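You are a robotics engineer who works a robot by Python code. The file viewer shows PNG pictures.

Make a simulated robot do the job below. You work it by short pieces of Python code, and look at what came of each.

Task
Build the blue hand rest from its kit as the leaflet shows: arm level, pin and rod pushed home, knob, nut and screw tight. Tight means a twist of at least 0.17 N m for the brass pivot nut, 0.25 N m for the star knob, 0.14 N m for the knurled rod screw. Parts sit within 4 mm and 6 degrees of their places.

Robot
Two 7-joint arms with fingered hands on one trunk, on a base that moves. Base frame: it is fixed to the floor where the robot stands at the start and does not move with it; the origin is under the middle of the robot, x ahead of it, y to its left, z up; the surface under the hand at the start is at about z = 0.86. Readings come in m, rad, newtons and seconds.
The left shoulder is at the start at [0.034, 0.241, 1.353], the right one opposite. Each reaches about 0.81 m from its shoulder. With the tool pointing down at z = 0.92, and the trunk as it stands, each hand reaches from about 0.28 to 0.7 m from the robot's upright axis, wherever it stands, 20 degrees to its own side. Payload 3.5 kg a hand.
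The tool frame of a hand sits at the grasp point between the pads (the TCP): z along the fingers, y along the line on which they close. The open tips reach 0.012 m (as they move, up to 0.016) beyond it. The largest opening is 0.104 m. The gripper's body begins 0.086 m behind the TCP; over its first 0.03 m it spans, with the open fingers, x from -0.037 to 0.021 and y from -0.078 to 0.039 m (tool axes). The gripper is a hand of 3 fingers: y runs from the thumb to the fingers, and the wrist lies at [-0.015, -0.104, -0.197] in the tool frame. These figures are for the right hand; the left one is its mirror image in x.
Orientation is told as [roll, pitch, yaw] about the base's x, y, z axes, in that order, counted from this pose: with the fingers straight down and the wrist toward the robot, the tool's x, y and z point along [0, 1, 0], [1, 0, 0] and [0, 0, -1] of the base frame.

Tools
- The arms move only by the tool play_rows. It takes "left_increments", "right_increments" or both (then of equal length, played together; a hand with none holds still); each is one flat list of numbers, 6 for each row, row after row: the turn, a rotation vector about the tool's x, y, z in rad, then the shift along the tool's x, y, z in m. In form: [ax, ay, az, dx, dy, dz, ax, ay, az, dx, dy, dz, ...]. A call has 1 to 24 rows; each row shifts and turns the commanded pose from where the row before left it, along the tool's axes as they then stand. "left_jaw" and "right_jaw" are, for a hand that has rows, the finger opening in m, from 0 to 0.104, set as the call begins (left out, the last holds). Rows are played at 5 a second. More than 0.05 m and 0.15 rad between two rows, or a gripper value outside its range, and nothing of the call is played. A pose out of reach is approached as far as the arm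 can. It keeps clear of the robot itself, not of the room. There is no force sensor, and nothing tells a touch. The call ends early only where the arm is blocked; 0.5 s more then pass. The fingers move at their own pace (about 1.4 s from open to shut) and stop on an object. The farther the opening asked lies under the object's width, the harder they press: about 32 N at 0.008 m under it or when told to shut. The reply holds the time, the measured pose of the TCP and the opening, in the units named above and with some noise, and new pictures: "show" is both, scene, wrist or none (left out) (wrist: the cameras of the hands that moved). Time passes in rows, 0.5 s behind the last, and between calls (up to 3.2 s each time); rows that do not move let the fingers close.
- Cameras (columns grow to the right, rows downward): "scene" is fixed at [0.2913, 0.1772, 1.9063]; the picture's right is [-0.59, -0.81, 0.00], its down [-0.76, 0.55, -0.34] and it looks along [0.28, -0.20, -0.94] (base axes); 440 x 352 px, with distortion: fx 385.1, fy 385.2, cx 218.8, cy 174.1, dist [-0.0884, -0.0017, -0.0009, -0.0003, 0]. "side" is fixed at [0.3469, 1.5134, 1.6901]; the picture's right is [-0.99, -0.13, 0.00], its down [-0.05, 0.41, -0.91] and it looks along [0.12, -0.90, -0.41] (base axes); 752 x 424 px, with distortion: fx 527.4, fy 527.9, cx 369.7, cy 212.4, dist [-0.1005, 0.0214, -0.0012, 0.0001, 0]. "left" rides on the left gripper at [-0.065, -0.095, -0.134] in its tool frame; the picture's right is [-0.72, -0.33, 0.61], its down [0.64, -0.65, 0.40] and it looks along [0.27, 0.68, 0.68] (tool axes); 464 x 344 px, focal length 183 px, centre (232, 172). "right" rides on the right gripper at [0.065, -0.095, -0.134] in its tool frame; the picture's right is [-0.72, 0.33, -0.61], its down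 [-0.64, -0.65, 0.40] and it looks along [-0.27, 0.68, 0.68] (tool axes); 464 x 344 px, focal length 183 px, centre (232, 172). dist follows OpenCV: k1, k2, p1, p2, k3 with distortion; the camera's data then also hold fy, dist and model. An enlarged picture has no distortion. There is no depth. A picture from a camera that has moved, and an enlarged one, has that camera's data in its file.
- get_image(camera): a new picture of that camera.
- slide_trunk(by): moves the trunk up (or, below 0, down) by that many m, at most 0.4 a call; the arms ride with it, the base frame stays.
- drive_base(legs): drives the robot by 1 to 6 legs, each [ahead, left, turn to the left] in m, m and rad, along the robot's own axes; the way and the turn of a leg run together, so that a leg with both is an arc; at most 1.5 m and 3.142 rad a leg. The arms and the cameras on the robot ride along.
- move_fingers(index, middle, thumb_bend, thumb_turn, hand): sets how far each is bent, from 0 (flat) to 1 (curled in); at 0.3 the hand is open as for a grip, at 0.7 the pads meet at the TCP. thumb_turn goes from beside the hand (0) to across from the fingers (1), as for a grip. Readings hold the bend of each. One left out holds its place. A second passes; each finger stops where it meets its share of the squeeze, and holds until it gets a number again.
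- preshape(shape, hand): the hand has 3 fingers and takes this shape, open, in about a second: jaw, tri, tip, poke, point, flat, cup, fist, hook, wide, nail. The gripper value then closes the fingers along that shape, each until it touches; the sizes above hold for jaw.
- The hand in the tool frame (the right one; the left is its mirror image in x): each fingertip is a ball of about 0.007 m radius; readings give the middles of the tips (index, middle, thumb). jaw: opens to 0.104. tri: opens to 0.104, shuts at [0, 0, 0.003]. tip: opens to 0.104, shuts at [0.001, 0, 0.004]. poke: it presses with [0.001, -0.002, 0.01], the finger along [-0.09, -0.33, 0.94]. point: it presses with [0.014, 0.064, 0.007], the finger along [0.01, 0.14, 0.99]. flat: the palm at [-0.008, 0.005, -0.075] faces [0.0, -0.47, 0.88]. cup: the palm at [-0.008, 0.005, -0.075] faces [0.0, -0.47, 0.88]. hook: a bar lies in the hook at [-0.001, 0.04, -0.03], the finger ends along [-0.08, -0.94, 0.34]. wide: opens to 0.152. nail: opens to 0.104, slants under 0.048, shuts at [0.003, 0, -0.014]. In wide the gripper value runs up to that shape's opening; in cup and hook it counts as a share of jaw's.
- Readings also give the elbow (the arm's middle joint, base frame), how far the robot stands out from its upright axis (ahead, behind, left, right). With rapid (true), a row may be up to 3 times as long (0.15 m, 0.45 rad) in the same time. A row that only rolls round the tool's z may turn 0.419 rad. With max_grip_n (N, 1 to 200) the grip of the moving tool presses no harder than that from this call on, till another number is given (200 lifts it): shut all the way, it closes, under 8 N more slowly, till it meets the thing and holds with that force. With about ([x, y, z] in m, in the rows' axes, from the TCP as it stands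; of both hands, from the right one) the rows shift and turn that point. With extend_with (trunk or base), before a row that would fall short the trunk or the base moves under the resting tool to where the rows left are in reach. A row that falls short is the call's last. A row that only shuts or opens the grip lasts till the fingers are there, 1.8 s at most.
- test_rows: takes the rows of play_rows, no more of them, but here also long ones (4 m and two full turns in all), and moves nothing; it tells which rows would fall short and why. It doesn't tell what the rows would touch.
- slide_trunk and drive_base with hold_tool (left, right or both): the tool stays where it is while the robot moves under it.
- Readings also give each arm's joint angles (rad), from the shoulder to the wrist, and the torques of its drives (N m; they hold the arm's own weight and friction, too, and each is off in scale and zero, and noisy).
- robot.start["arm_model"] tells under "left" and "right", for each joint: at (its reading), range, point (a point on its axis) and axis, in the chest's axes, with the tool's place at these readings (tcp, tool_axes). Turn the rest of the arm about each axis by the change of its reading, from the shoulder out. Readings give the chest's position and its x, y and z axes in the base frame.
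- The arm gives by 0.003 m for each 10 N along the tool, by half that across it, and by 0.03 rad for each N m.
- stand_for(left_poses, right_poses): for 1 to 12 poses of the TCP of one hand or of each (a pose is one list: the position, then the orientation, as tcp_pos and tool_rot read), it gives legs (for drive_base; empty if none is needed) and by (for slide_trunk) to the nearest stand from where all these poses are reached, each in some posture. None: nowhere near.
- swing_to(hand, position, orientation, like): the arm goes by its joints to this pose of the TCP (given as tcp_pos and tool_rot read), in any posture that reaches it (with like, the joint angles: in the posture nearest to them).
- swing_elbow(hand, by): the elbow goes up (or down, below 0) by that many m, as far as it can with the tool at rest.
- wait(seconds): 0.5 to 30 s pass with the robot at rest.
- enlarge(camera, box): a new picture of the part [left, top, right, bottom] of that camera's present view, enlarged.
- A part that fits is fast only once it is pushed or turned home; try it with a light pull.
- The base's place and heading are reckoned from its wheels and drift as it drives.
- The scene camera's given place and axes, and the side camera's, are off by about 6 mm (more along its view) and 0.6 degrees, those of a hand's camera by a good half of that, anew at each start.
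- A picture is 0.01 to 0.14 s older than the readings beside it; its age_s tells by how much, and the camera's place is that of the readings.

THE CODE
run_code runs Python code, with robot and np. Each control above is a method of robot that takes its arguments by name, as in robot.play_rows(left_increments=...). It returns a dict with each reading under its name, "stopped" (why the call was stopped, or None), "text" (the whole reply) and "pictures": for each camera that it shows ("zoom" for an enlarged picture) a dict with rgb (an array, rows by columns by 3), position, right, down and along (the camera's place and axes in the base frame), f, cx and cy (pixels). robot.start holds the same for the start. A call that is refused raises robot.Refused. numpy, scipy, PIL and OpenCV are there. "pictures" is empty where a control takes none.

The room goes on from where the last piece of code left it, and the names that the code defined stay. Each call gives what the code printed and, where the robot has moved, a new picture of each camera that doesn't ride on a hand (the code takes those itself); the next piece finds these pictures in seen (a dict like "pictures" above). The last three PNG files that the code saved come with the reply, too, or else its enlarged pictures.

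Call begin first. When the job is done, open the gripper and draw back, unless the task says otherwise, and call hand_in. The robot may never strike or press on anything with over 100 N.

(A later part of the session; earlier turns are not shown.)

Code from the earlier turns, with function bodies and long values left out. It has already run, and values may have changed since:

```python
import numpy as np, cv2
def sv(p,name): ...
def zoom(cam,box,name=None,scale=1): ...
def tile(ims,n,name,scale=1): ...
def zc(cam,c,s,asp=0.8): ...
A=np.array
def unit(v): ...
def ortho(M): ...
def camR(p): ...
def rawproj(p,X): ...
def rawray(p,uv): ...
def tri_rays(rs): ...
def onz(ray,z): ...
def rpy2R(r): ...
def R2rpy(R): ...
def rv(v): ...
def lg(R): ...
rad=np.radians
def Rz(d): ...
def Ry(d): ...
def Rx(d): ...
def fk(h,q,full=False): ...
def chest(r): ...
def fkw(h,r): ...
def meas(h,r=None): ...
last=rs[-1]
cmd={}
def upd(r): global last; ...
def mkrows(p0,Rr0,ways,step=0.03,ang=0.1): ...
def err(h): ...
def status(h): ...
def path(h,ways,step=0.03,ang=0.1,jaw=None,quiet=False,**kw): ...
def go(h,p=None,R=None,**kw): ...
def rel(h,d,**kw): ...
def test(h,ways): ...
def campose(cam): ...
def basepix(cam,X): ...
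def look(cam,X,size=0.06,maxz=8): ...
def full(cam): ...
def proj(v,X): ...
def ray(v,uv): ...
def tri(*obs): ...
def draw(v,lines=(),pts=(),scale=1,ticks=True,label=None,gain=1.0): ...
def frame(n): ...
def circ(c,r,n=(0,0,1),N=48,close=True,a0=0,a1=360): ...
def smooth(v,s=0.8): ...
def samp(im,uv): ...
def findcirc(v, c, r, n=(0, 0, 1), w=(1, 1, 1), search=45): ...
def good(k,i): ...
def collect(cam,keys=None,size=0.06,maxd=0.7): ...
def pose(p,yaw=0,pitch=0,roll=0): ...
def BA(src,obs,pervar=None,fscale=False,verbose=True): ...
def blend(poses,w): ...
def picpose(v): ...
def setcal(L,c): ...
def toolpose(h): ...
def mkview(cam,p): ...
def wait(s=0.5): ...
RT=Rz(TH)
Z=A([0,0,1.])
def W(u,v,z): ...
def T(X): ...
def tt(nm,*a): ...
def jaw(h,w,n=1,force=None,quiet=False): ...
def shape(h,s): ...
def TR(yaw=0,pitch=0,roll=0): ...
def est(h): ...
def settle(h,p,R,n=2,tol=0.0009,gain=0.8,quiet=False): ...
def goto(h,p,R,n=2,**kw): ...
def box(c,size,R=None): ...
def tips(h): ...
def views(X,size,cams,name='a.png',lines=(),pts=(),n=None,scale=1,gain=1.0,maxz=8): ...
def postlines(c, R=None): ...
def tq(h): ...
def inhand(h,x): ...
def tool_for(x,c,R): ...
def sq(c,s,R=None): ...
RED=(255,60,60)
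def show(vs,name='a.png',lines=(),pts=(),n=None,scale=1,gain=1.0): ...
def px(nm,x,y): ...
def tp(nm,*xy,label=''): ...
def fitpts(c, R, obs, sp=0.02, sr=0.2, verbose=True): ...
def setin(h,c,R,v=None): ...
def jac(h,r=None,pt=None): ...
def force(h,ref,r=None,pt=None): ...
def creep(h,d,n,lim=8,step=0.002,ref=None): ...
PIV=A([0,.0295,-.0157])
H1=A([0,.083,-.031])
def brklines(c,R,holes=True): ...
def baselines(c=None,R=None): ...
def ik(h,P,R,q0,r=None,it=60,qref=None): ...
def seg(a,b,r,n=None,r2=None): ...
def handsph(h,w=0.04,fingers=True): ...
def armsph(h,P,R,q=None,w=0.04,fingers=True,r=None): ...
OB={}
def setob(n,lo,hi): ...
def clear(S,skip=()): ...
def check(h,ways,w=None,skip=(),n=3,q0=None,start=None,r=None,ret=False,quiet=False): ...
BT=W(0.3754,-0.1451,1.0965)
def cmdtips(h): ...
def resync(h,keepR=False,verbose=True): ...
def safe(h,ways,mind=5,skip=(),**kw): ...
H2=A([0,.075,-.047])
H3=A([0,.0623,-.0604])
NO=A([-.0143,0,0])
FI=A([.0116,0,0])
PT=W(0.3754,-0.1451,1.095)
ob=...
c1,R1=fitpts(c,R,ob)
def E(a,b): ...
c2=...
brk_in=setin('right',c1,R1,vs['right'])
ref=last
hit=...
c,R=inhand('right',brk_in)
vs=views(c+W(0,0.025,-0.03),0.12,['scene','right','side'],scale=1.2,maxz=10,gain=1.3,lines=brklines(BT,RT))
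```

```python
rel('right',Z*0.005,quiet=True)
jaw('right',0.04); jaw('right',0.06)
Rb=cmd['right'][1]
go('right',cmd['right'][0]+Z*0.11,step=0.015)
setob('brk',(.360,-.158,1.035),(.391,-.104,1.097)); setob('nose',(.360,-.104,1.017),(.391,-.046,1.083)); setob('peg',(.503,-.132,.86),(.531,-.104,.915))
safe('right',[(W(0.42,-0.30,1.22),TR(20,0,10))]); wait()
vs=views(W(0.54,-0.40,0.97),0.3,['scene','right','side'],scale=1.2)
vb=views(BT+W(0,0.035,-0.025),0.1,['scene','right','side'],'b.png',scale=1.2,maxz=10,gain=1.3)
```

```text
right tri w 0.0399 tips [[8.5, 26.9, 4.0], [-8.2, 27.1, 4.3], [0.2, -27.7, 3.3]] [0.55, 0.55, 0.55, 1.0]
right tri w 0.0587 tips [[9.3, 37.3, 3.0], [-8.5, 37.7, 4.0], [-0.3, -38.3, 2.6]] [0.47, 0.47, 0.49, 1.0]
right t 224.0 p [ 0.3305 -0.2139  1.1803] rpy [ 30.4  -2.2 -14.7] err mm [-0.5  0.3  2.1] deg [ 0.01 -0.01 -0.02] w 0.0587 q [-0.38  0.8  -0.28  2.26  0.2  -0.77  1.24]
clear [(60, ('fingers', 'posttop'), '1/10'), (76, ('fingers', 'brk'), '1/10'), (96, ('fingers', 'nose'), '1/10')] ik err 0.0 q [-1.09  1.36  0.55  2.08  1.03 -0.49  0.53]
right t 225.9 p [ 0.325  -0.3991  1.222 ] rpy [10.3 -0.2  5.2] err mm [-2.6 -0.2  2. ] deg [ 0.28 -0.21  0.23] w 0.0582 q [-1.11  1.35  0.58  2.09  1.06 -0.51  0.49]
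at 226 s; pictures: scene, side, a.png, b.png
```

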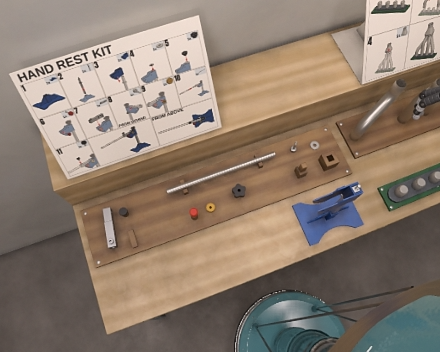

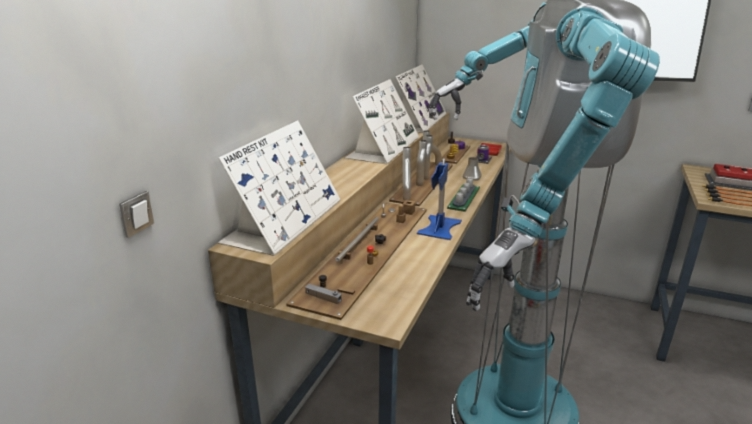

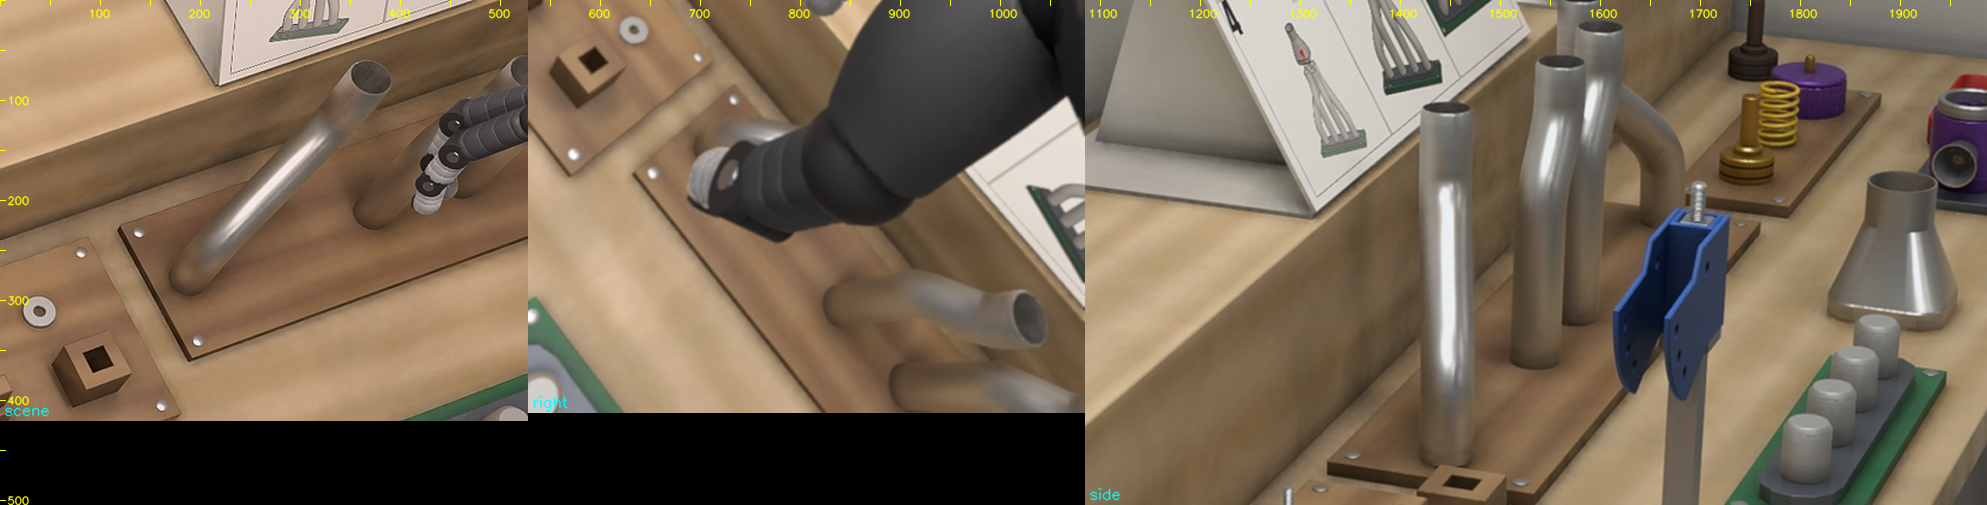

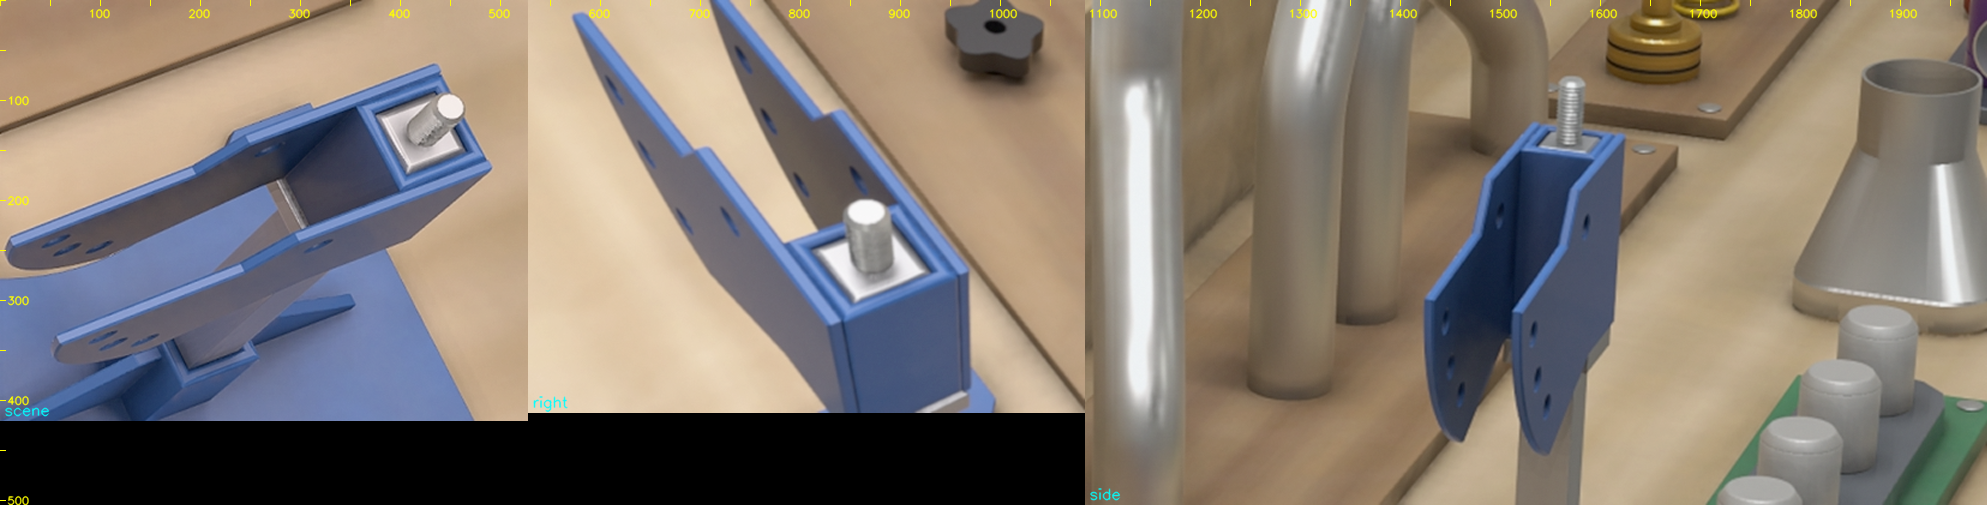

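```python
ST=tp('b',(449,106),(866,212),(1571,79),label='stud top')
ob=[(H1+NO,px('b',103,337)),(H2+NO,px('b',113,344)),(H3+NO,px('b',147,341)),(PIV+NO,px('b',318,246)),(H1+FI,px('b',56,241)),(H3+FI,px('b',98,247)),(PIV+FI,px('b',271,148)),
(H1+NO,px('b',613,88)),(H2+NO,px('b',646,154)),(H3+NO,px('b',683,220)),(H1+FI,px('b',744,58)),(PIV+FI,px('b',858,179)),(PIV+NO,px('b',729,221)),
(H1+NO,px('b',1533,334)),(H2+NO,px('b',1537,379)),(H3+NO,px('b',1546,407)),(H1+FI,px('b',1444,322)),(H3+FI,px('b',1460,396)),(PIV+FI,px('b',1499,216)),(PIV+NO,px('b',1585,226))]
BC,BR=fitpts(BT,RT,ob)
tp('a',(187,278),(1446,455),label='pipe1 base'); tp('a',(370,77),(1446,107),label='pipe1 top'); tp('a',(373,212),(845,305),(1535,358),label='pipe2 base'); tp('a',(1029,317),(1559,62),label='pipe2 top')
tp('a',(219,85),(1314,215),label='leaflet2 corner')
print('shelf edge',T(onz(ray(*px('a',100,135)),1.0)),T(onz(ray(*px('a',60,218)),0.851)))
vw={c:look(c,W(0.5823,-0.1992,0.863),0.04,12) for c in ['scene','right']}
o=[]
for c,v in vw.items():
    uv,i=findcirc(v,W(0.5823,-0.1992,0.863),0.0131,w=(0,0,1),search=20); print(c,i); o.append((v,uv))
X,e=tri(*o); print(T(X),e, T(onz(ray(*o[0]),0.863)),T(onz(ray(*o[1]),0.863)))
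show(vw,'a.png',scale=1.2)
```

```text
stud top [ 0.3751 -0.1437  1.1147] [0.36, 0.44, 0.66]
fit at [ 0.3749 -0.1434  1.0959] moved mm [-0.5  1.7 -0.6] turned deg [ 0.44  0.21 -0.04] res [[-0.3, -0.2], [0.2, -0.5], [-0.5, -0.5], [0.0, -0.4], [-0.1, -0.2], [0.4, -0.1], [-0.5, 0.2], [0.3, -0.1], [-0.0, -0.6], [0.2, -0.3], [-0.3, -0.1], [0.1, 0.1], [0.2, -0.3], [0.3, 0.4], [0.5, -0.1], [0.6, 0.1], [0.8, 0.3], [0.6, -0.2], [0.6, 0.2], [0.5, 0.5]]
pipe1 base [ 0.5664 -0.3274  0.8631] [0.01, 0.01]
pipe1 top [ 0.6059 -0.4268  1.0466] [0.41, 0.41]
pipe2 base [ 0.5689 -0.5072  0.8613] [2.49, 3.31, 1.01]
pipe2 top [ 0.5687 -0.5351  1.0493] [0.37, 0.37]
leaflet2 corner [ 0.6636 -0.3567  0.9922] [0.54, 0.54]
shelf edge [ 0.6517 -0.2471  1.    ] [ 0.6586 -0.2592  0.851 ]
scene {'score': 25.0, 'rms': 0.25875857211862674, 'r': np.float64(0.013202156960539184), 'off': array([ 1.2904, -2.8563])}
right {'score': 25.0, 'rms': 0.7001931811557965, 'r': np.float64(0.01339922201544601), 'off': array([1.2364, 2.1184])}
[ 0.5827 -0.1998  0.8627] [0.31, 0.31] [ 0.5829 -0.1999  0.863 ] [ 0.5822 -0.1998  0.863 ]
at 226 s; pictures: a.png
```

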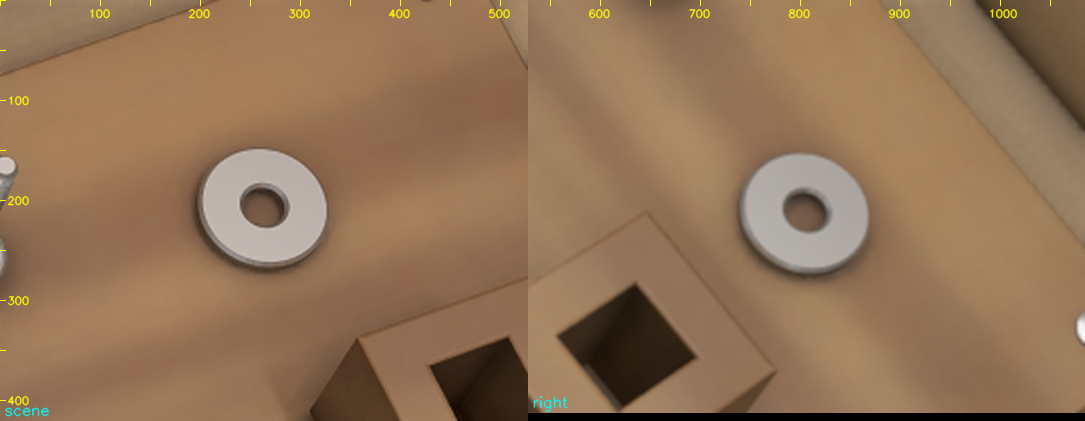

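```python
OB.pop('pipes'); setob('pipe1a',(.55,-.375,.86),(.60,-.311,.95)); setob('pipe1b',(.565,-.445,.95),(.625,-.345,1.05)); setob('pipe2',(.55,-.8,.86),(.62,-.49,1.06))
setob('shelf',(.658,-1.3,.85),(.85,.53,.992)); setob('leaflet2',(.663,-.85,.99),(.85,-.356,1.25))
_hs=handsph
def handsph(h,w=0.04,fingers=True):
    sh=SHAPE.get(h) or last[h+'_shape']
    if sh not in('nail','tip') or not fingers: return _hs(h,w,fingers)
    S=_hs('right',w,False); y=w/2+0.007
    if sh=='nail':
        f=[seg((.002,y,-.014),(.002,y+.018,-.017),.0075,r2=.009),seg((.002,y+.018,-.017),(.004,y+.03,-.04),.0095),seg((.004,y+.03,-.04),(.009,.034,-.08),.0105),
           seg((.002,-y,-.015),(.002,-y-.021,-.018),.008,r2=.0095),seg((.002,-y-.021,-.018),(0,-y*.7-.036,-.05),.0105),seg((0,-y*.7-.036,-.05),(-.003,-.032,-.09),.014,r2=.018)]
    else:
        f=[seg((0,y,.003),(0,y+.011,-.014),.0075),seg((0,y+.011,-.014),(.003,y*.6+.027,-.036),.0095),seg((.003,y*.6+.027,-.036),(.009,.034,-.08),.0105),
           seg((0,-y,.002),(0,-y-.01,-.016),.008,r2=.0095),seg((0,-y-.01,-.016),(0,-y*.6-.026,-.048),.0105),seg((0,-y*.6-.026,-.048),(-.003,-.032,-.09),.014,r2=.018)]
    f+=[seg((-.01,.034,-.08),(-.01,.03,-.035),.0105),seg((-.01,.03,-.035),(-.009,.008,-.031),.009),seg((-.009,.008,-.031),(-.009,-.004,-.047),.008)]
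    S['fingers']=np.concatenate(f)
    if h=='left':
        for k in S: S[k]=S[k]*[-1,1,1,1]
    return S
SHAPE={}
def fake(z=None,du=0,dv=0,dyaw=0):
    # chest pose for another trunk height / base place (bench axes), for planning only
    c,C=chest(last); r={}
    zz=c[2] if z is None else z
    o=A([*last['robot x, y, heading'][:2],0]); hd=last['robot x, y, heading'][2]+rad(dyaw)
    x=np.interp(zz,[0.9,1.2,1.354,1.458,1.58,1.66],[0.1,0.035,0.0147,0.005,0.0,0.0]); pit=np.interp(zz,[0.9,1.2,1.354,1.458,1.58],[0.25,0.09,0.04,0.012,0.0])
    Rh=rv([0,0,hd]); r['chest position']=o+W(du,dv,0)+Rh@A([x,0,zz]); r['chest axes']=(Rh@rv([0,pit,0])).T
    return r
print(last['chest position'],last['chest axes'])
WS=W(0.5826,-0.1998,0.86)
SHAPE['right']='nail'
for yaw in [-60,-30,0,40,55,65,75,90,105]:
    R=TR(yaw); P=WS-Z*0.006; r=fake(1.33)
    q,e=ik('right',P,R,[0.3,0.8,-0.5,1.5,0.5,-1,0.3],r,200)
    print(yaw,round(e*1000,1),q.round(2),clear(armsph('right',P,R,q,0.036,r=r),('mat','table'))[:3])
SHAPE.clear()
```

```text
[-0.0, -0.0004, 1.5765] [[1.0, 0.0, -0.0016], [0.0, 1.0, 0.0], [0.0016, 0.0, 1.0]]
-60 0.0 [ 0.51  0.21 -0.31  1.19 -0.32 -1.54  1.52] [(-20, 'fore', 'brk'), (-17, 'fore', 'post'), (-13, 'fore', 'posttop')]
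-30 0.0 [ 0.37  0.39 -0.37  1.41 -0.11 -1.29  1.13] [(2, 'fingers', 'block'), (10, 'fore', 'brk'), (12, 'fore', 'post')]
0 0.0 [ 0.33  0.58 -0.42  1.46  0.25 -0.99  0.67] [(-15, 'fingers', 'block'), (10, 'fingers', 'shelf'), (27, 'palm', 'shelf')]
40 0.0 [ 0.48  0.76 -0.62  1.27  1.09 -0.73 -0.35] [(-6, 'fingers', 'block'), (18, 'fingers', 'bolt'), (25, 'fingers', 'shelf')]
55 0.0 [ 0.57  0.74 -0.66  1.12  1.39 -0.82 -0.83] [(5, 'fingers', 'bolt'), (7, 'fingers', 'block'), (8, 'wrist', 'pipe1b')]
65 0.0 [ 0.63  0.7  -0.66  0.99  1.51 -0.93 -1.11] [(-5, 'wrist', 'pipe1b'), (-2, 'fingers', 'bolt'), (6, 'fore', 'pipe1b')]
75 0.0 [ 0.72  0.65 -0.67  0.83  1.57 -1.06 -1.36] [(-10, 'wrist', 'pipe1b'), (-5, 'fingers', 'bolt'), (0, 'fore', 'pipe1b')]
90 0.0 [ 0.89  0.53 -0.71  0.47  1.6  -1.25 -1.75] [(-10, 'wrist', 'pipe1b'), (-3, 'fingers', 'bolt'), (1, 'fore', 'pipe1b')]
105 14.3 [ 0.96  0.45 -0.59  0.33  1.4  -1.42 -2.01] [(1, 'wrist', 'pipe1b'), (7, 'flange', 'shelf'), (10, 'fingers', 'bolt')]
at 226 s; pictures: none, as the robot has not moved
```

```python
def trunk(by,hold=None):
    r=upd(robot.slide_trunk(by=by,hold_tool=hold) if hold else robot.slide_trunk(by=by))
    for h in cmd:
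        if hold not in (h,'both'): cmd[h]=(cmd[h][0]+Z*by,cmd[h][1])
        P=(cmdtips(h)-A(last[h+'_fingertips'])@cmd[h][1].T).mean(0)
        if np.linalg.norm(P-cmd[h][0])>0.0012 or np.linalg.norm(err(h)[1])>1: resync(h,np.linalg.norm(err(h)[1])<1)
    print('chest',last['chest position'])
shape('right','nail'); jaw('right',0.038)
Rw=TR(50)
safe('right',[(W(0.575,-0.2,1.19),Rw)])
trunk(-0.21); status('right')
safe('right',[(WS+Z*0.05,Rw)],skip=('mat',)); wait()
P,R=toolpose('right'); S=armsph('right',P,R,A(last['right_joint angles']),0.038)
def sphlines(v,S,keys=None):
    L=[]
    for k,s in S.items():
        if keys and k not in keys: continue
        for x in s: L.append(circ(x[:3],x[3],x[:3]-v['o'],16))
    return L
vs={c:look(c,WS+Z*0.07,0.16) for c in ['scene','right','side']}
tile([draw(v,sphlines(v,S,['fingers']) if c!='right' else [],pts=tips('right')) for c,v in vs.items()],3,'a.png'); show(vs,'b.png',scale=1.2)
```

```text
right nail w 0.0374 tips [[1.6, 26.3, -14.4], [-9.3, -3.9, -46.7], [0.6, -27.2, -15.1]] [0.66, 0.93, 0.44, 1.0]
clear [(135, ('flange', 'leaflet2'), '10/10'), (141, ('palm', 'leaflet2'), '10/10'), (152, ('fingers', 'leaflet2'), '10/10')] ik err 75.4 q [-1.14  2.56  0.1   1.45  1.21  0.34  0.83]
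right t 232.0 p [ 0.5015 -0.3415  1.1924] rpy [ 0.1 -0.1 35.2] err mm [-1.7  1.1  2.4] deg [ 0.16 -0.03  0.25] w 0.0371 q [ 0.52  0.82 -0.52  1.41  1.21 -1.   -0.48]
right cmd re-synced by mm [-0.5  0.5  1.9] deg [0. 0. 0.] from reading mm [-1.3  0.5 -0.4]
chest [0.0128, 0.0001, 1.37]
right t 235.2 p [ 0.5041 -0.3425  0.9819] rpy [ 0.  -0.1 35. ] err mm [ 1.4 -0.4  0. ] deg [ 0.07 -0.09  0.08] w 0.0371 q [ 0.48  0.81 -0.43  1.46  1.17 -1.03 -0.48]
clear [(20, ('fingers', 'bolt'), '4/4'), (21, ('fingers', 'block'), '4/4'), (32, ('fingers', 'shelf'), '4/4')] ik err 0.0 q [ 0.48  0.69 -0.47  1.21  1.18 -0.9  -0.67]
right t 236.1 p [ 0.5117 -0.347   0.9087] rpy [ 0.2 -0.1 35. ] err mm [ 1.1 -2.6 -1.3] deg [0.22 0.08 0.08] w 0.0371 q [ 0.48  0.69 -0.46  1.19  1.2  -0.9  -0.69]
at 237 s; pictures: scene, side, b.png
```

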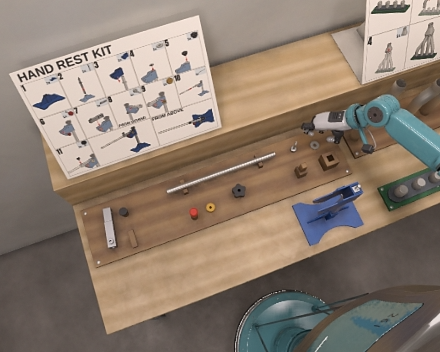

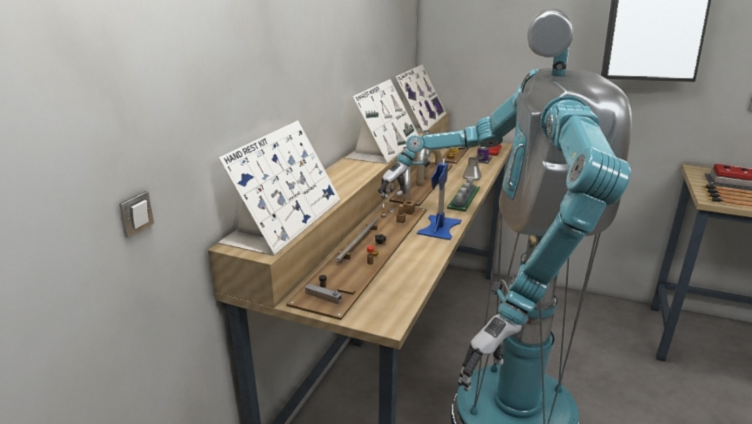

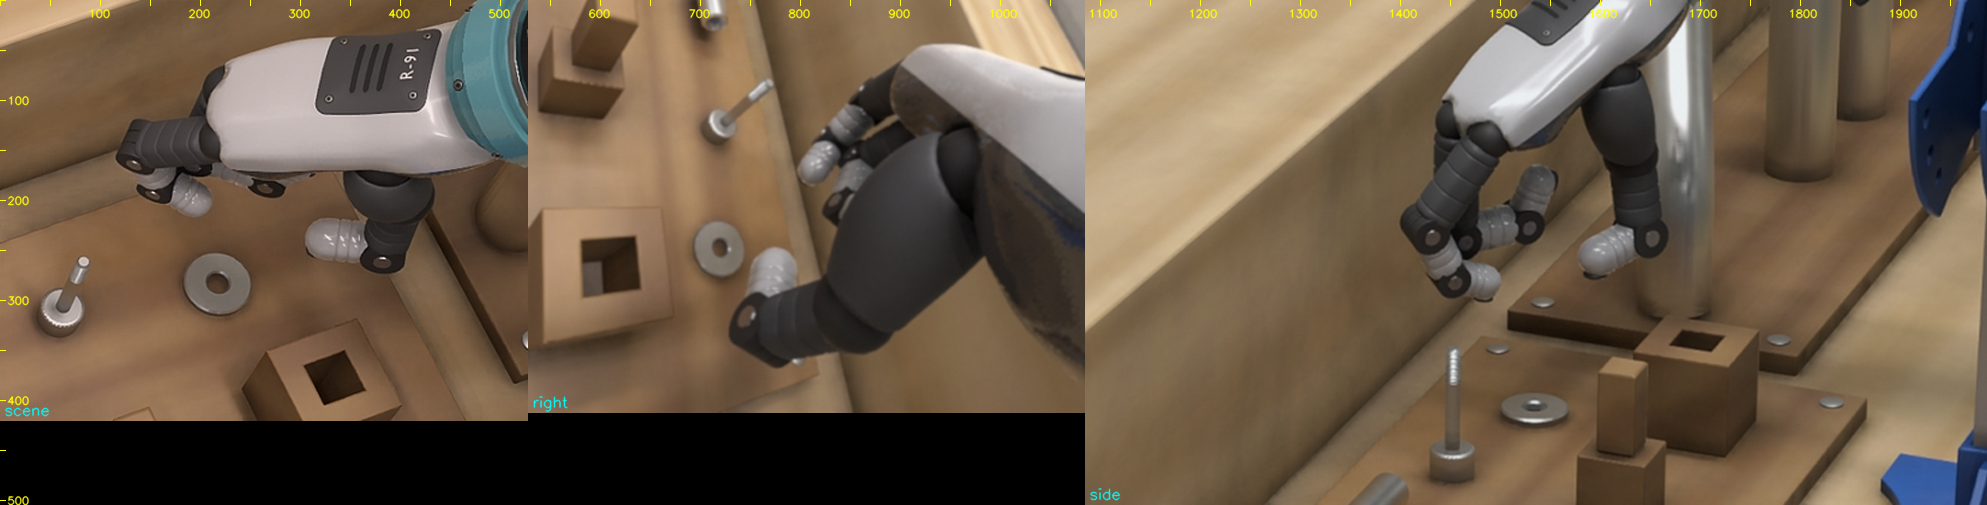

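```python
P,R=toolpose('right')
for nm,a in [('PIP',[(133,162),(1432,237)]),('DIP',[(155,192),(1456,283)]),('IP',[(383,261),(1652,238),(747,320)])]:
    X,e=tri(*[px('b',*p) for p in a]); print(nm,(R.T@(X-P)*1000).round(1),e)
mid=(A(last['right_fingertips'][0])+A(last['right_fingertips'][2]))/2; print(mid)
pw=WS+Z*0.012-Rw@mid   # tip middles 12 mm over the mat
check('right',[(pw-Z*0.005,Rw)],skip=('mat','table'))
goto('right',pw+Z*0.012,Rw,step=0.008); goto('right',pw,Rw,step=0.004); wait()
vs=views(WS+Z*0.01,0.09,['scene','right','side'],'a.png',scale=1.2,maxz=10,pts=tips('right')); print([T(t-WS).round(4) for t in tips('right')])
```

```text
PIP [ 10.5  53.2 -41.3] [0.27, 0.27]
DIP [  7.   40.1 -18. ] [0.21, 0.21]
IP [  7.3 -50.4 -20.8] [0.35, 0.03, 0.37]
[ 0.0011 -0.0005 -0.0148]
clear [(4, ('fingers', 'block'), '3/3'), (11, ('fingers', 'bolt'), '2/3'), (16, ('wrist', 'pipe1b'), '3/3')] ik err 0.0 q [ 0.51  0.58 -0.47  0.94  1.25 -0.8  -0.9 ]
right at [ 0.585  -0.198   0.8691] off mm [ 1.2  2.1 -0.1] deg [-0.34  0.14  0.09] q [ 0.5   0.61 -0.48  1.02  1.21 -0.83 -0.82]
right at [ 0.583  -0.2     0.8579] off mm [-0.9  0.1  0.7] deg [ 0.1  -0.05  0.11] q [ 0.5   0.59 -0.47  0.97  1.24 -0.81 -0.88]
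[array([0.0158, 0.0206, 0.0122]), array([ 0.005 , -0.0095,  0.0443]), array([-0.0175, -0.0209,  0.0127])]
at 242 s; pictures: scene, side, a.png
```

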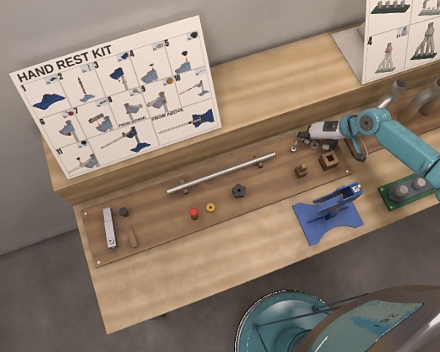

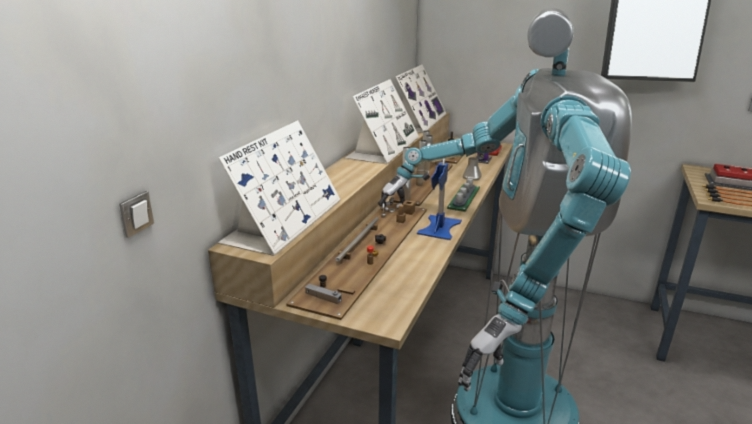

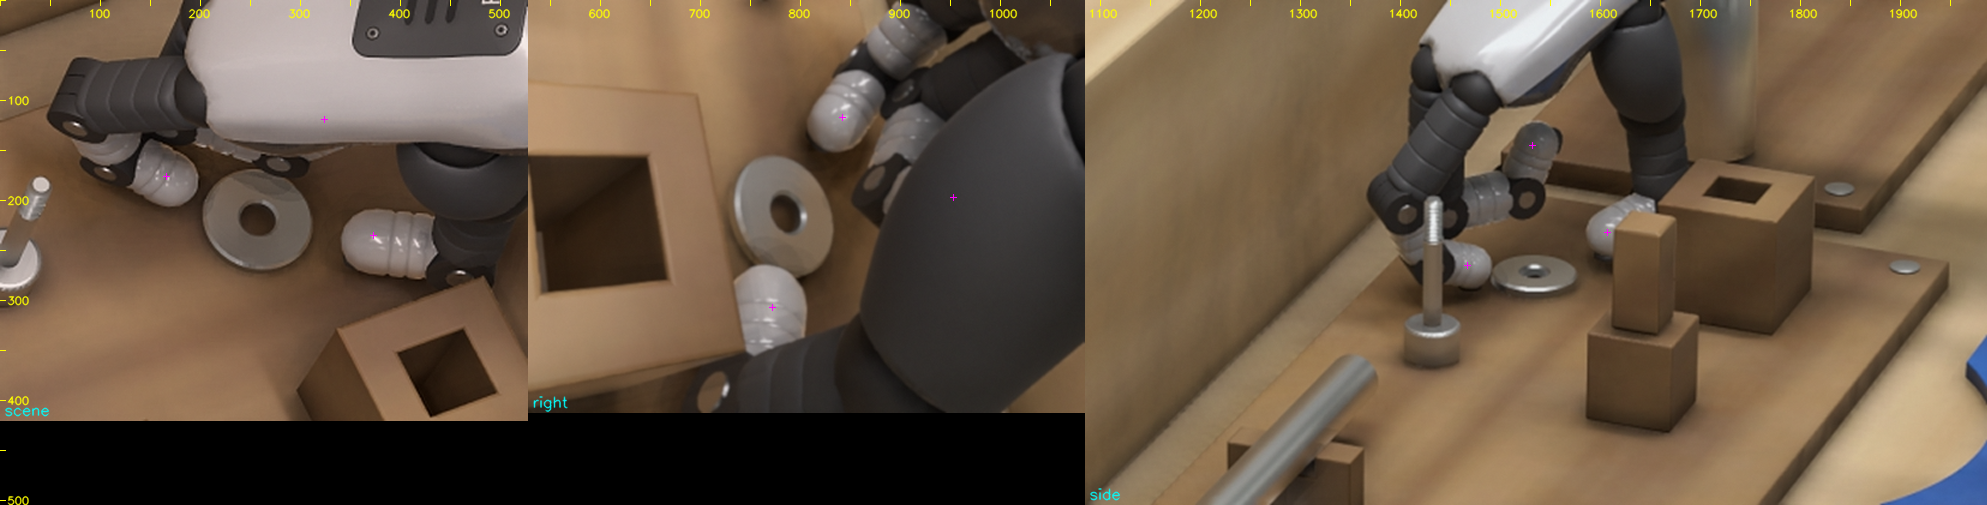

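```python
rel('right',W(0.0007,0,-0.001),quiet=True); ref=last
for i in range(5):
    rel('right',-Z*0.0012,quiet=True)
    F=force('right',ref); t=[T(t-WS) for t in tips('right')]
    print(T(est('right')[0]).round(4),F.round(1),(t[0]*1000).round(1),(t[2]*1000).round(1),(A(last['right_fingertips'])[[0,2],2]*1000))
    if F[2]<-2.5 or (t[0][2]+t[2][2])/2<0.0068: break
vs=views(WS+Z*0.005,0.06,['scene','right','side'],'a.png',scale=1.2,maxz=12)
```

```text
[ 0.5842 -0.2005  0.8548] [0.2 0.2 0.1] [17.1 20.3  9.3] [-16.3 -21.3   9.9] [-14.5 -15.1]
[ 0.5854 -0.2015  0.8532] [ 0.1 -0.  -0.4] [18.2 19.5  7.7] [-15.2 -22.1   8.3] [-14.5 -15.1]
[ 0.5859 -0.2018  0.8533] [ 0.2  0.1 -1.4] [18.6 19.2  7.8] [-14.7 -22.4   8.2] [-14.5 -15.1]
[ 0.5852 -0.2007  0.8532] [ 1.1  0.8 -4.5] [18.  20.1  7.6] [-15.4 -21.4   8. ] [-14.5 -15.1]
at 244 s; pictures: scene, side, a.png
```

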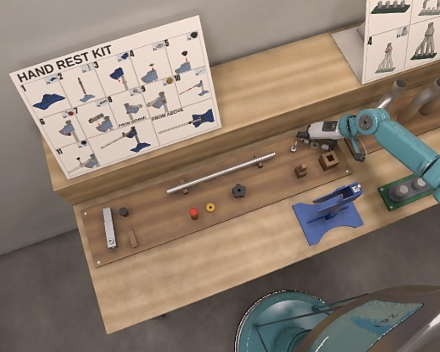

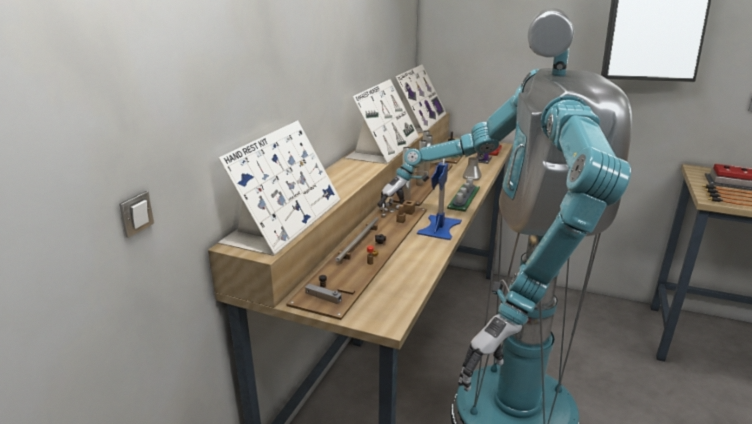

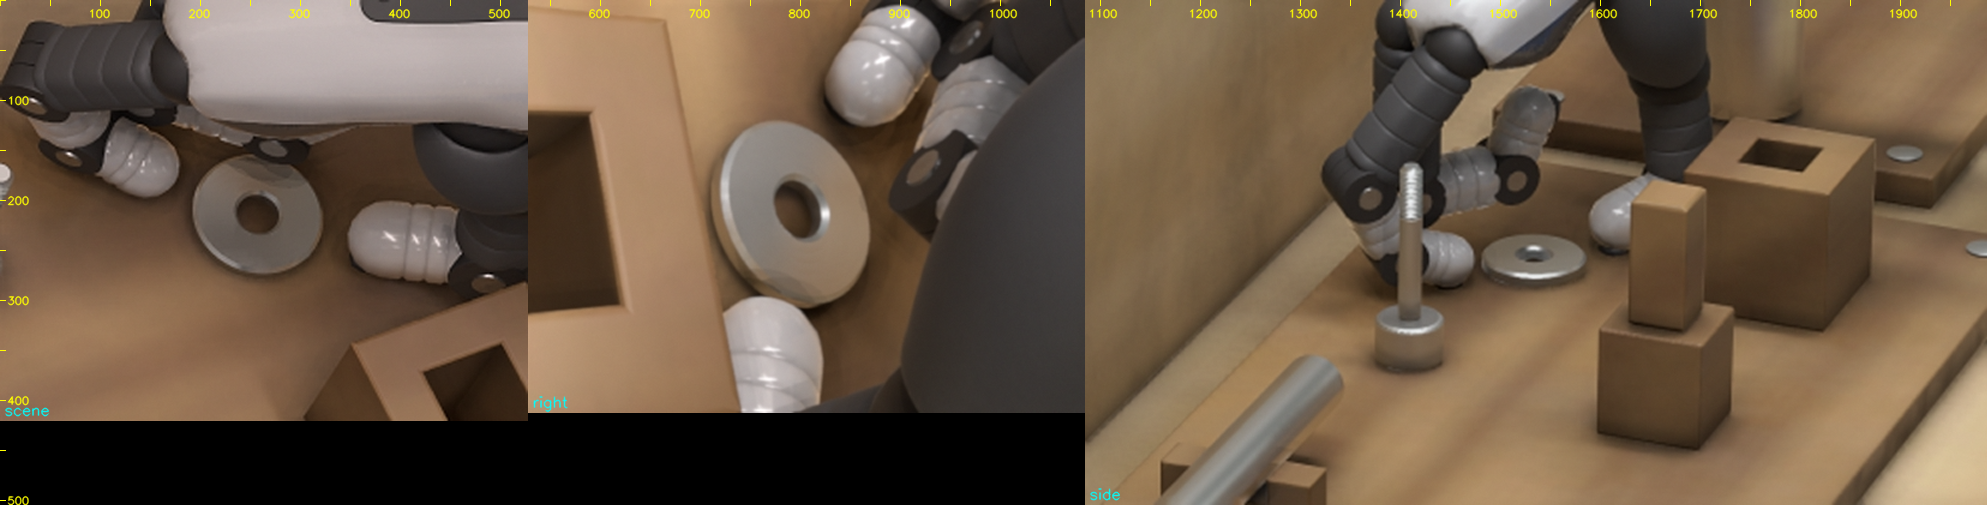

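```python
rel('right',Rw[:,0]*0.0007+Z*0.0005,quiet=True)
jaw('right',0.0,force=5); jaw('right',0.0,n=4)
vs=views(WS+Z*0.005,0.06,['scene','right','side'],'a.png',scale=1.2,maxz=12)
```

```text
right nail w 0.023 tips [[2.8, 18.4, -14.3], [-8.7, -2.7, -50.7], [1.5, -19.4, -15.1]] [0.72, 0.96, 0.5, 1.0]
right nail w 0.0228 tips [[2.8, 18.4, -14.3], [-8.5, -3.6, -57.1], [1.5, -19.4, -15.1]] [0.72, 1.0, 0.5, 1.0]
at 247 s; pictures: scene, side, a.png
```

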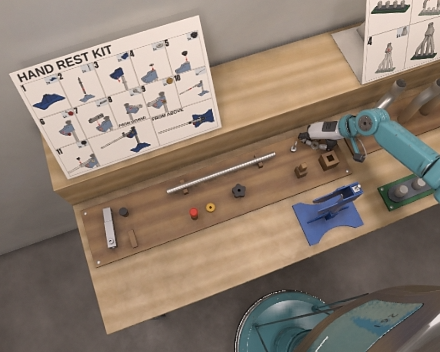

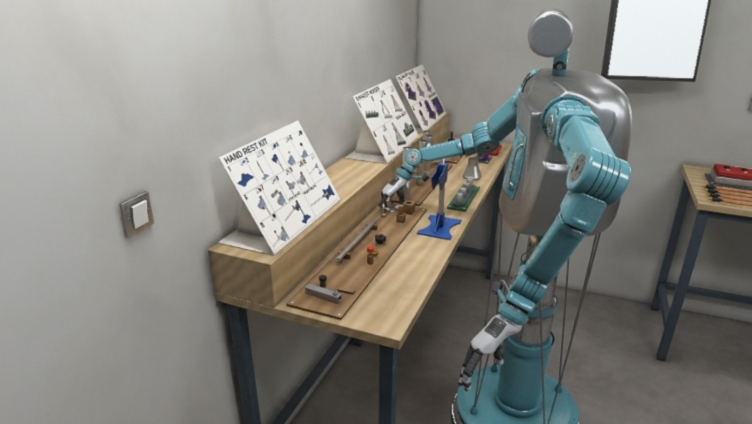

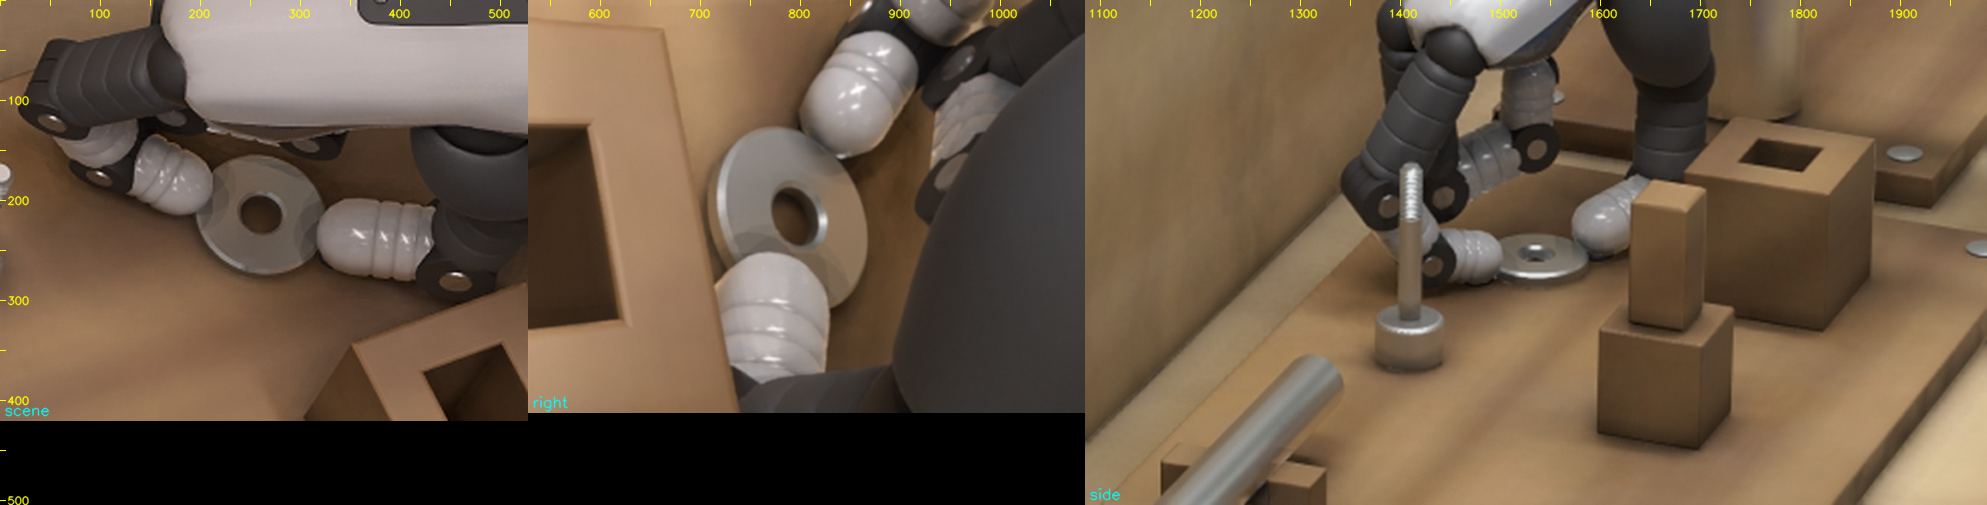

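```python
wash_in=setin('right',WS+Z*0.003,RT)
rel('right',Z*0.008,step=0.004,quiet=True); rel('right',Z*0.024,step=0.008); wait(); jaw('right',0)
c,R=inhand('right',wash_in)
vs=views(c,0.06,['scene','right','side'],'a.png',scale=1.2,maxz=12,lines=[circ(c,0.0131,R[:,2])])
```

```text
right t 249.4 p [ 0.5127 -0.345   0.8829] rpy [-0.1  0.2 34.5] err mm [ 0.7  0.4 -0.5] deg [ 0.01 -0.01 -0.25] w 0.0217 q [ 0.5   0.63 -0.47  1.08  1.19 -0.85 -0.76]
right nail w 0.0217 tips [[1.8, 17.2, -13.2], [-8.6, -3.1, -53.6], [1.5, -19.4, -15.1]] [0.72, 0.98, 0.5, 1.0]
at 250 s; pictures: scene, side, a.png
```

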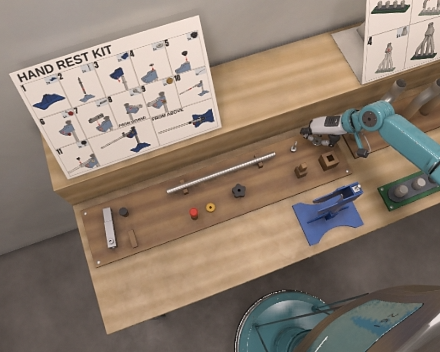

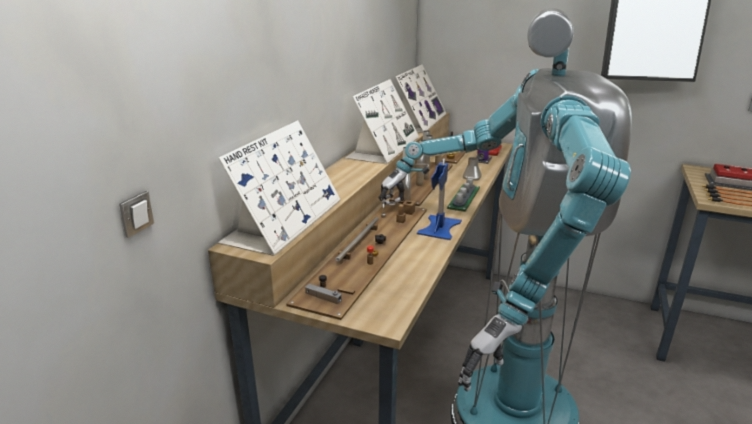

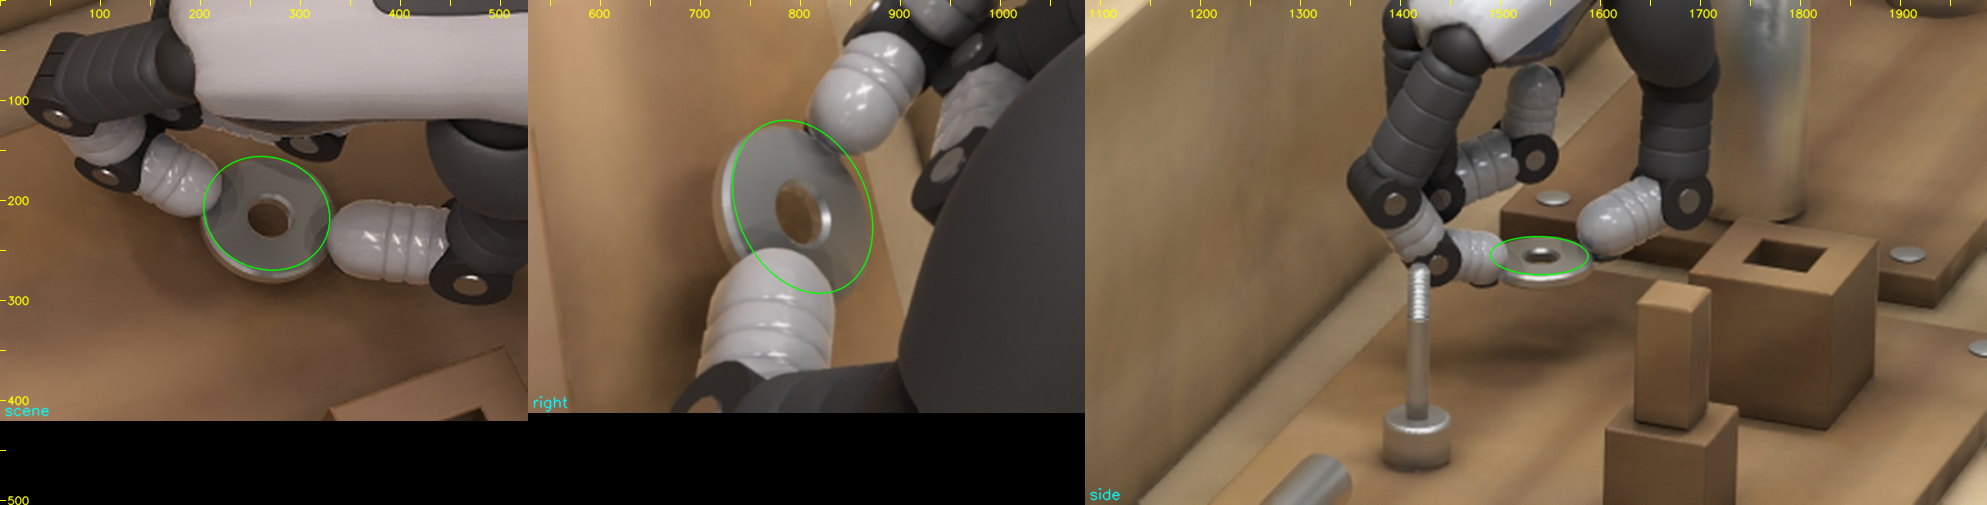

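```python
path('right',[(cmd['right'][0]+Z*0.10,cmd['right'][1])],step=0.01,quiet=True)
trunk(0.2); jaw('right',0)
Rw2=TR(20)
def place(h,x,c,R): return c-R@x[0],R
safe('right',[place('right',wash_in,ST+Z*0.05,Rw2)],step=0.012,ang=0.05)
goto('right',*place('right',wash_in,ST+Z*0.011,Rw2),step=0.006); wait()
c,R=inhand('right',wash_in)
vs=views(c-Z*0.008,0.055,['scene','right','side'],'a.png',scale=1.2,maxz=14,gain=1.2)
```

```text
chest [0.0017, 0.0005, 1.5655]
right nail w 0.0217 tips [[1.8, 17.2, -13.2], [-8.6, -3.1, -53.6], [1.5, -19.4, -15.1]] [0.72, 0.98, 0.5, 1.0]
clear [(46, ('fingers', 'posttop'), '11/11'), (64, ('fingers', 'brk'), '11/11'), (84, ('fingers', 'nose'), '11/11')] ik err 0.0 q [-0.23  0.66 -0.32  2.28  0.18 -1.22  0.59]
right t 260.1 p [ 0.3268 -0.2381  1.1539] rpy [0.  0.2 4.9] err mm [ 1.3  0.1 -0.3] deg [-0.02  0.23 -0.  ] w 0.0217 q [-0.22  0.64 -0.31  2.28  0.18 -1.23  0.57]
right at [ 0.3761 -0.1453  1.1154] off mm [-0.2  0.2  0.2] deg [-0.03  0.23  0.05] q [-0.26  0.61 -0.34  2.16  0.13 -1.1   0.56]
at 263 s; pictures: scene, side, a.png
```

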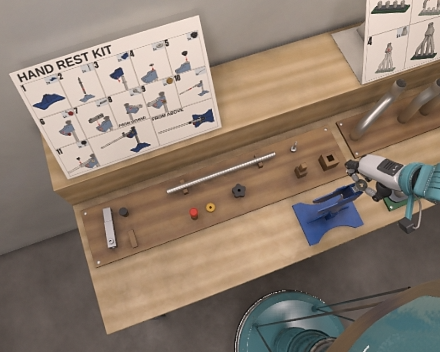

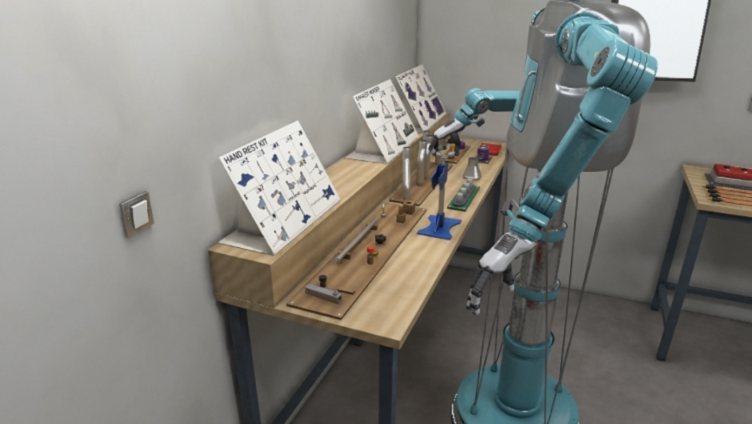

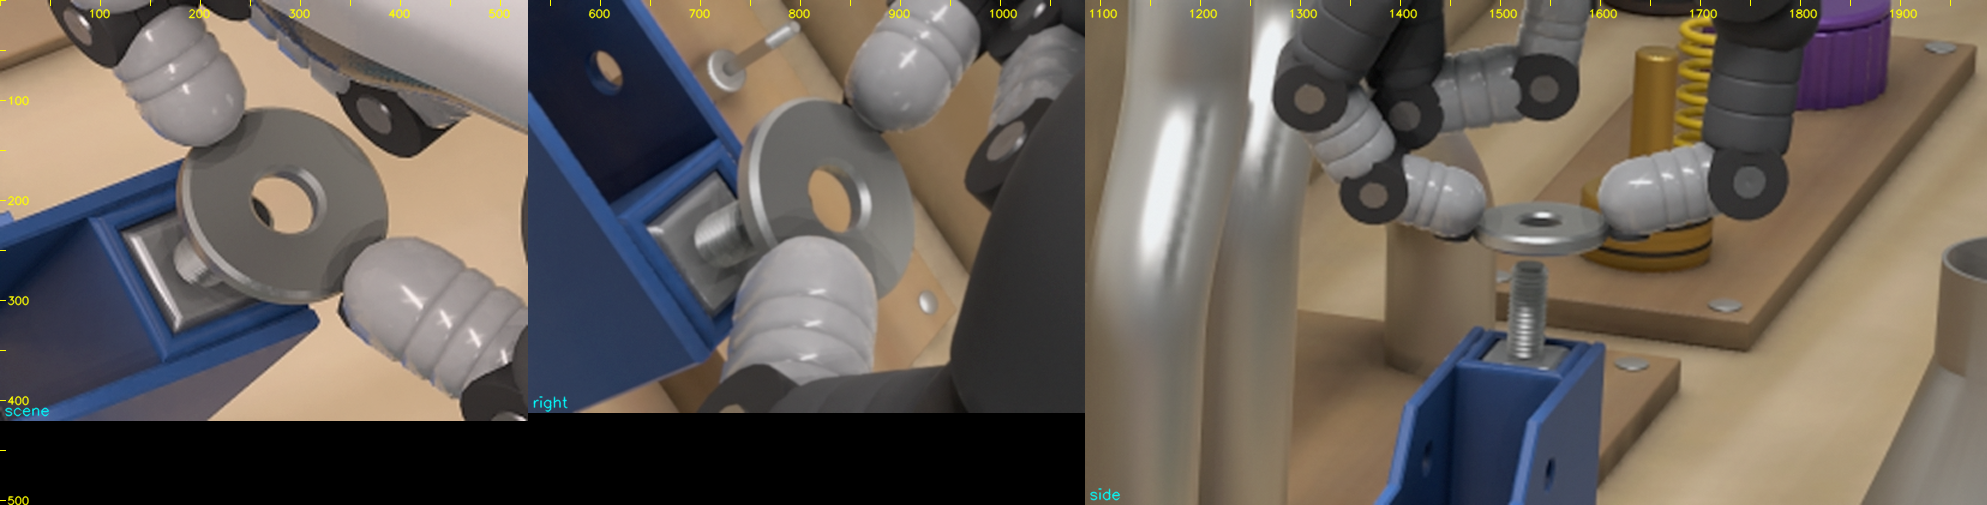

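```python
Xw=tp('a',(289,200),(840,200),(1541,218),label='washer hole')
print('offset from stud',T(Xw-ST)*1000)
def cyl(a,b,r,v=None,N=32):
    n=A(b)-A(a); L=[circ(a,r,n,N),circ(b,r,n,N)]
    return L
def cylv(v,a,b,r):
    n=unit(A(b)-A(a)); s=unit(np.cross(n,A(a)-v['o']))*r
    return cyl(a,b,r)+[A([a+s,b+s]),A([a-s,b-s])]
_draw=draw
def draw(v,lines=(),pts=(),scale=1,ticks=True,label=None,gain=1.0):
    L=[]
    for l in lines:
        if isinstance(l,dict): L+=[(x,l.get('col',(0,255,0))) for x in cylv(v,l['a'],l['b'],l['r'])]
        else: L.append(l)
    return _draw(v,L,pts,scale,ticks,label,gain)
def CY(a,b,r,col=(0,255,0)): return dict(a=A(a),b=A(b),r=r,col=col)
show(vs,'b.png',scale=1.2,gain=1.2,lines=[circ(Xw,0.0052),CY(Xw-Z*0.0006,Xw-Z*0.003,0.0132),CY(ST-Z*0.0005,ST-Z*0.0195,0.0039,RED),(sq(ST-Z*0.0205,0.016),RED)])
```

```text
washer hole [ 0.3735 -0.1447  1.1251] [0.37, 0.18, 0.27]
offset from stud [-1.5747 -1.0605 10.3703]
at 263 s; pictures: b.png
```

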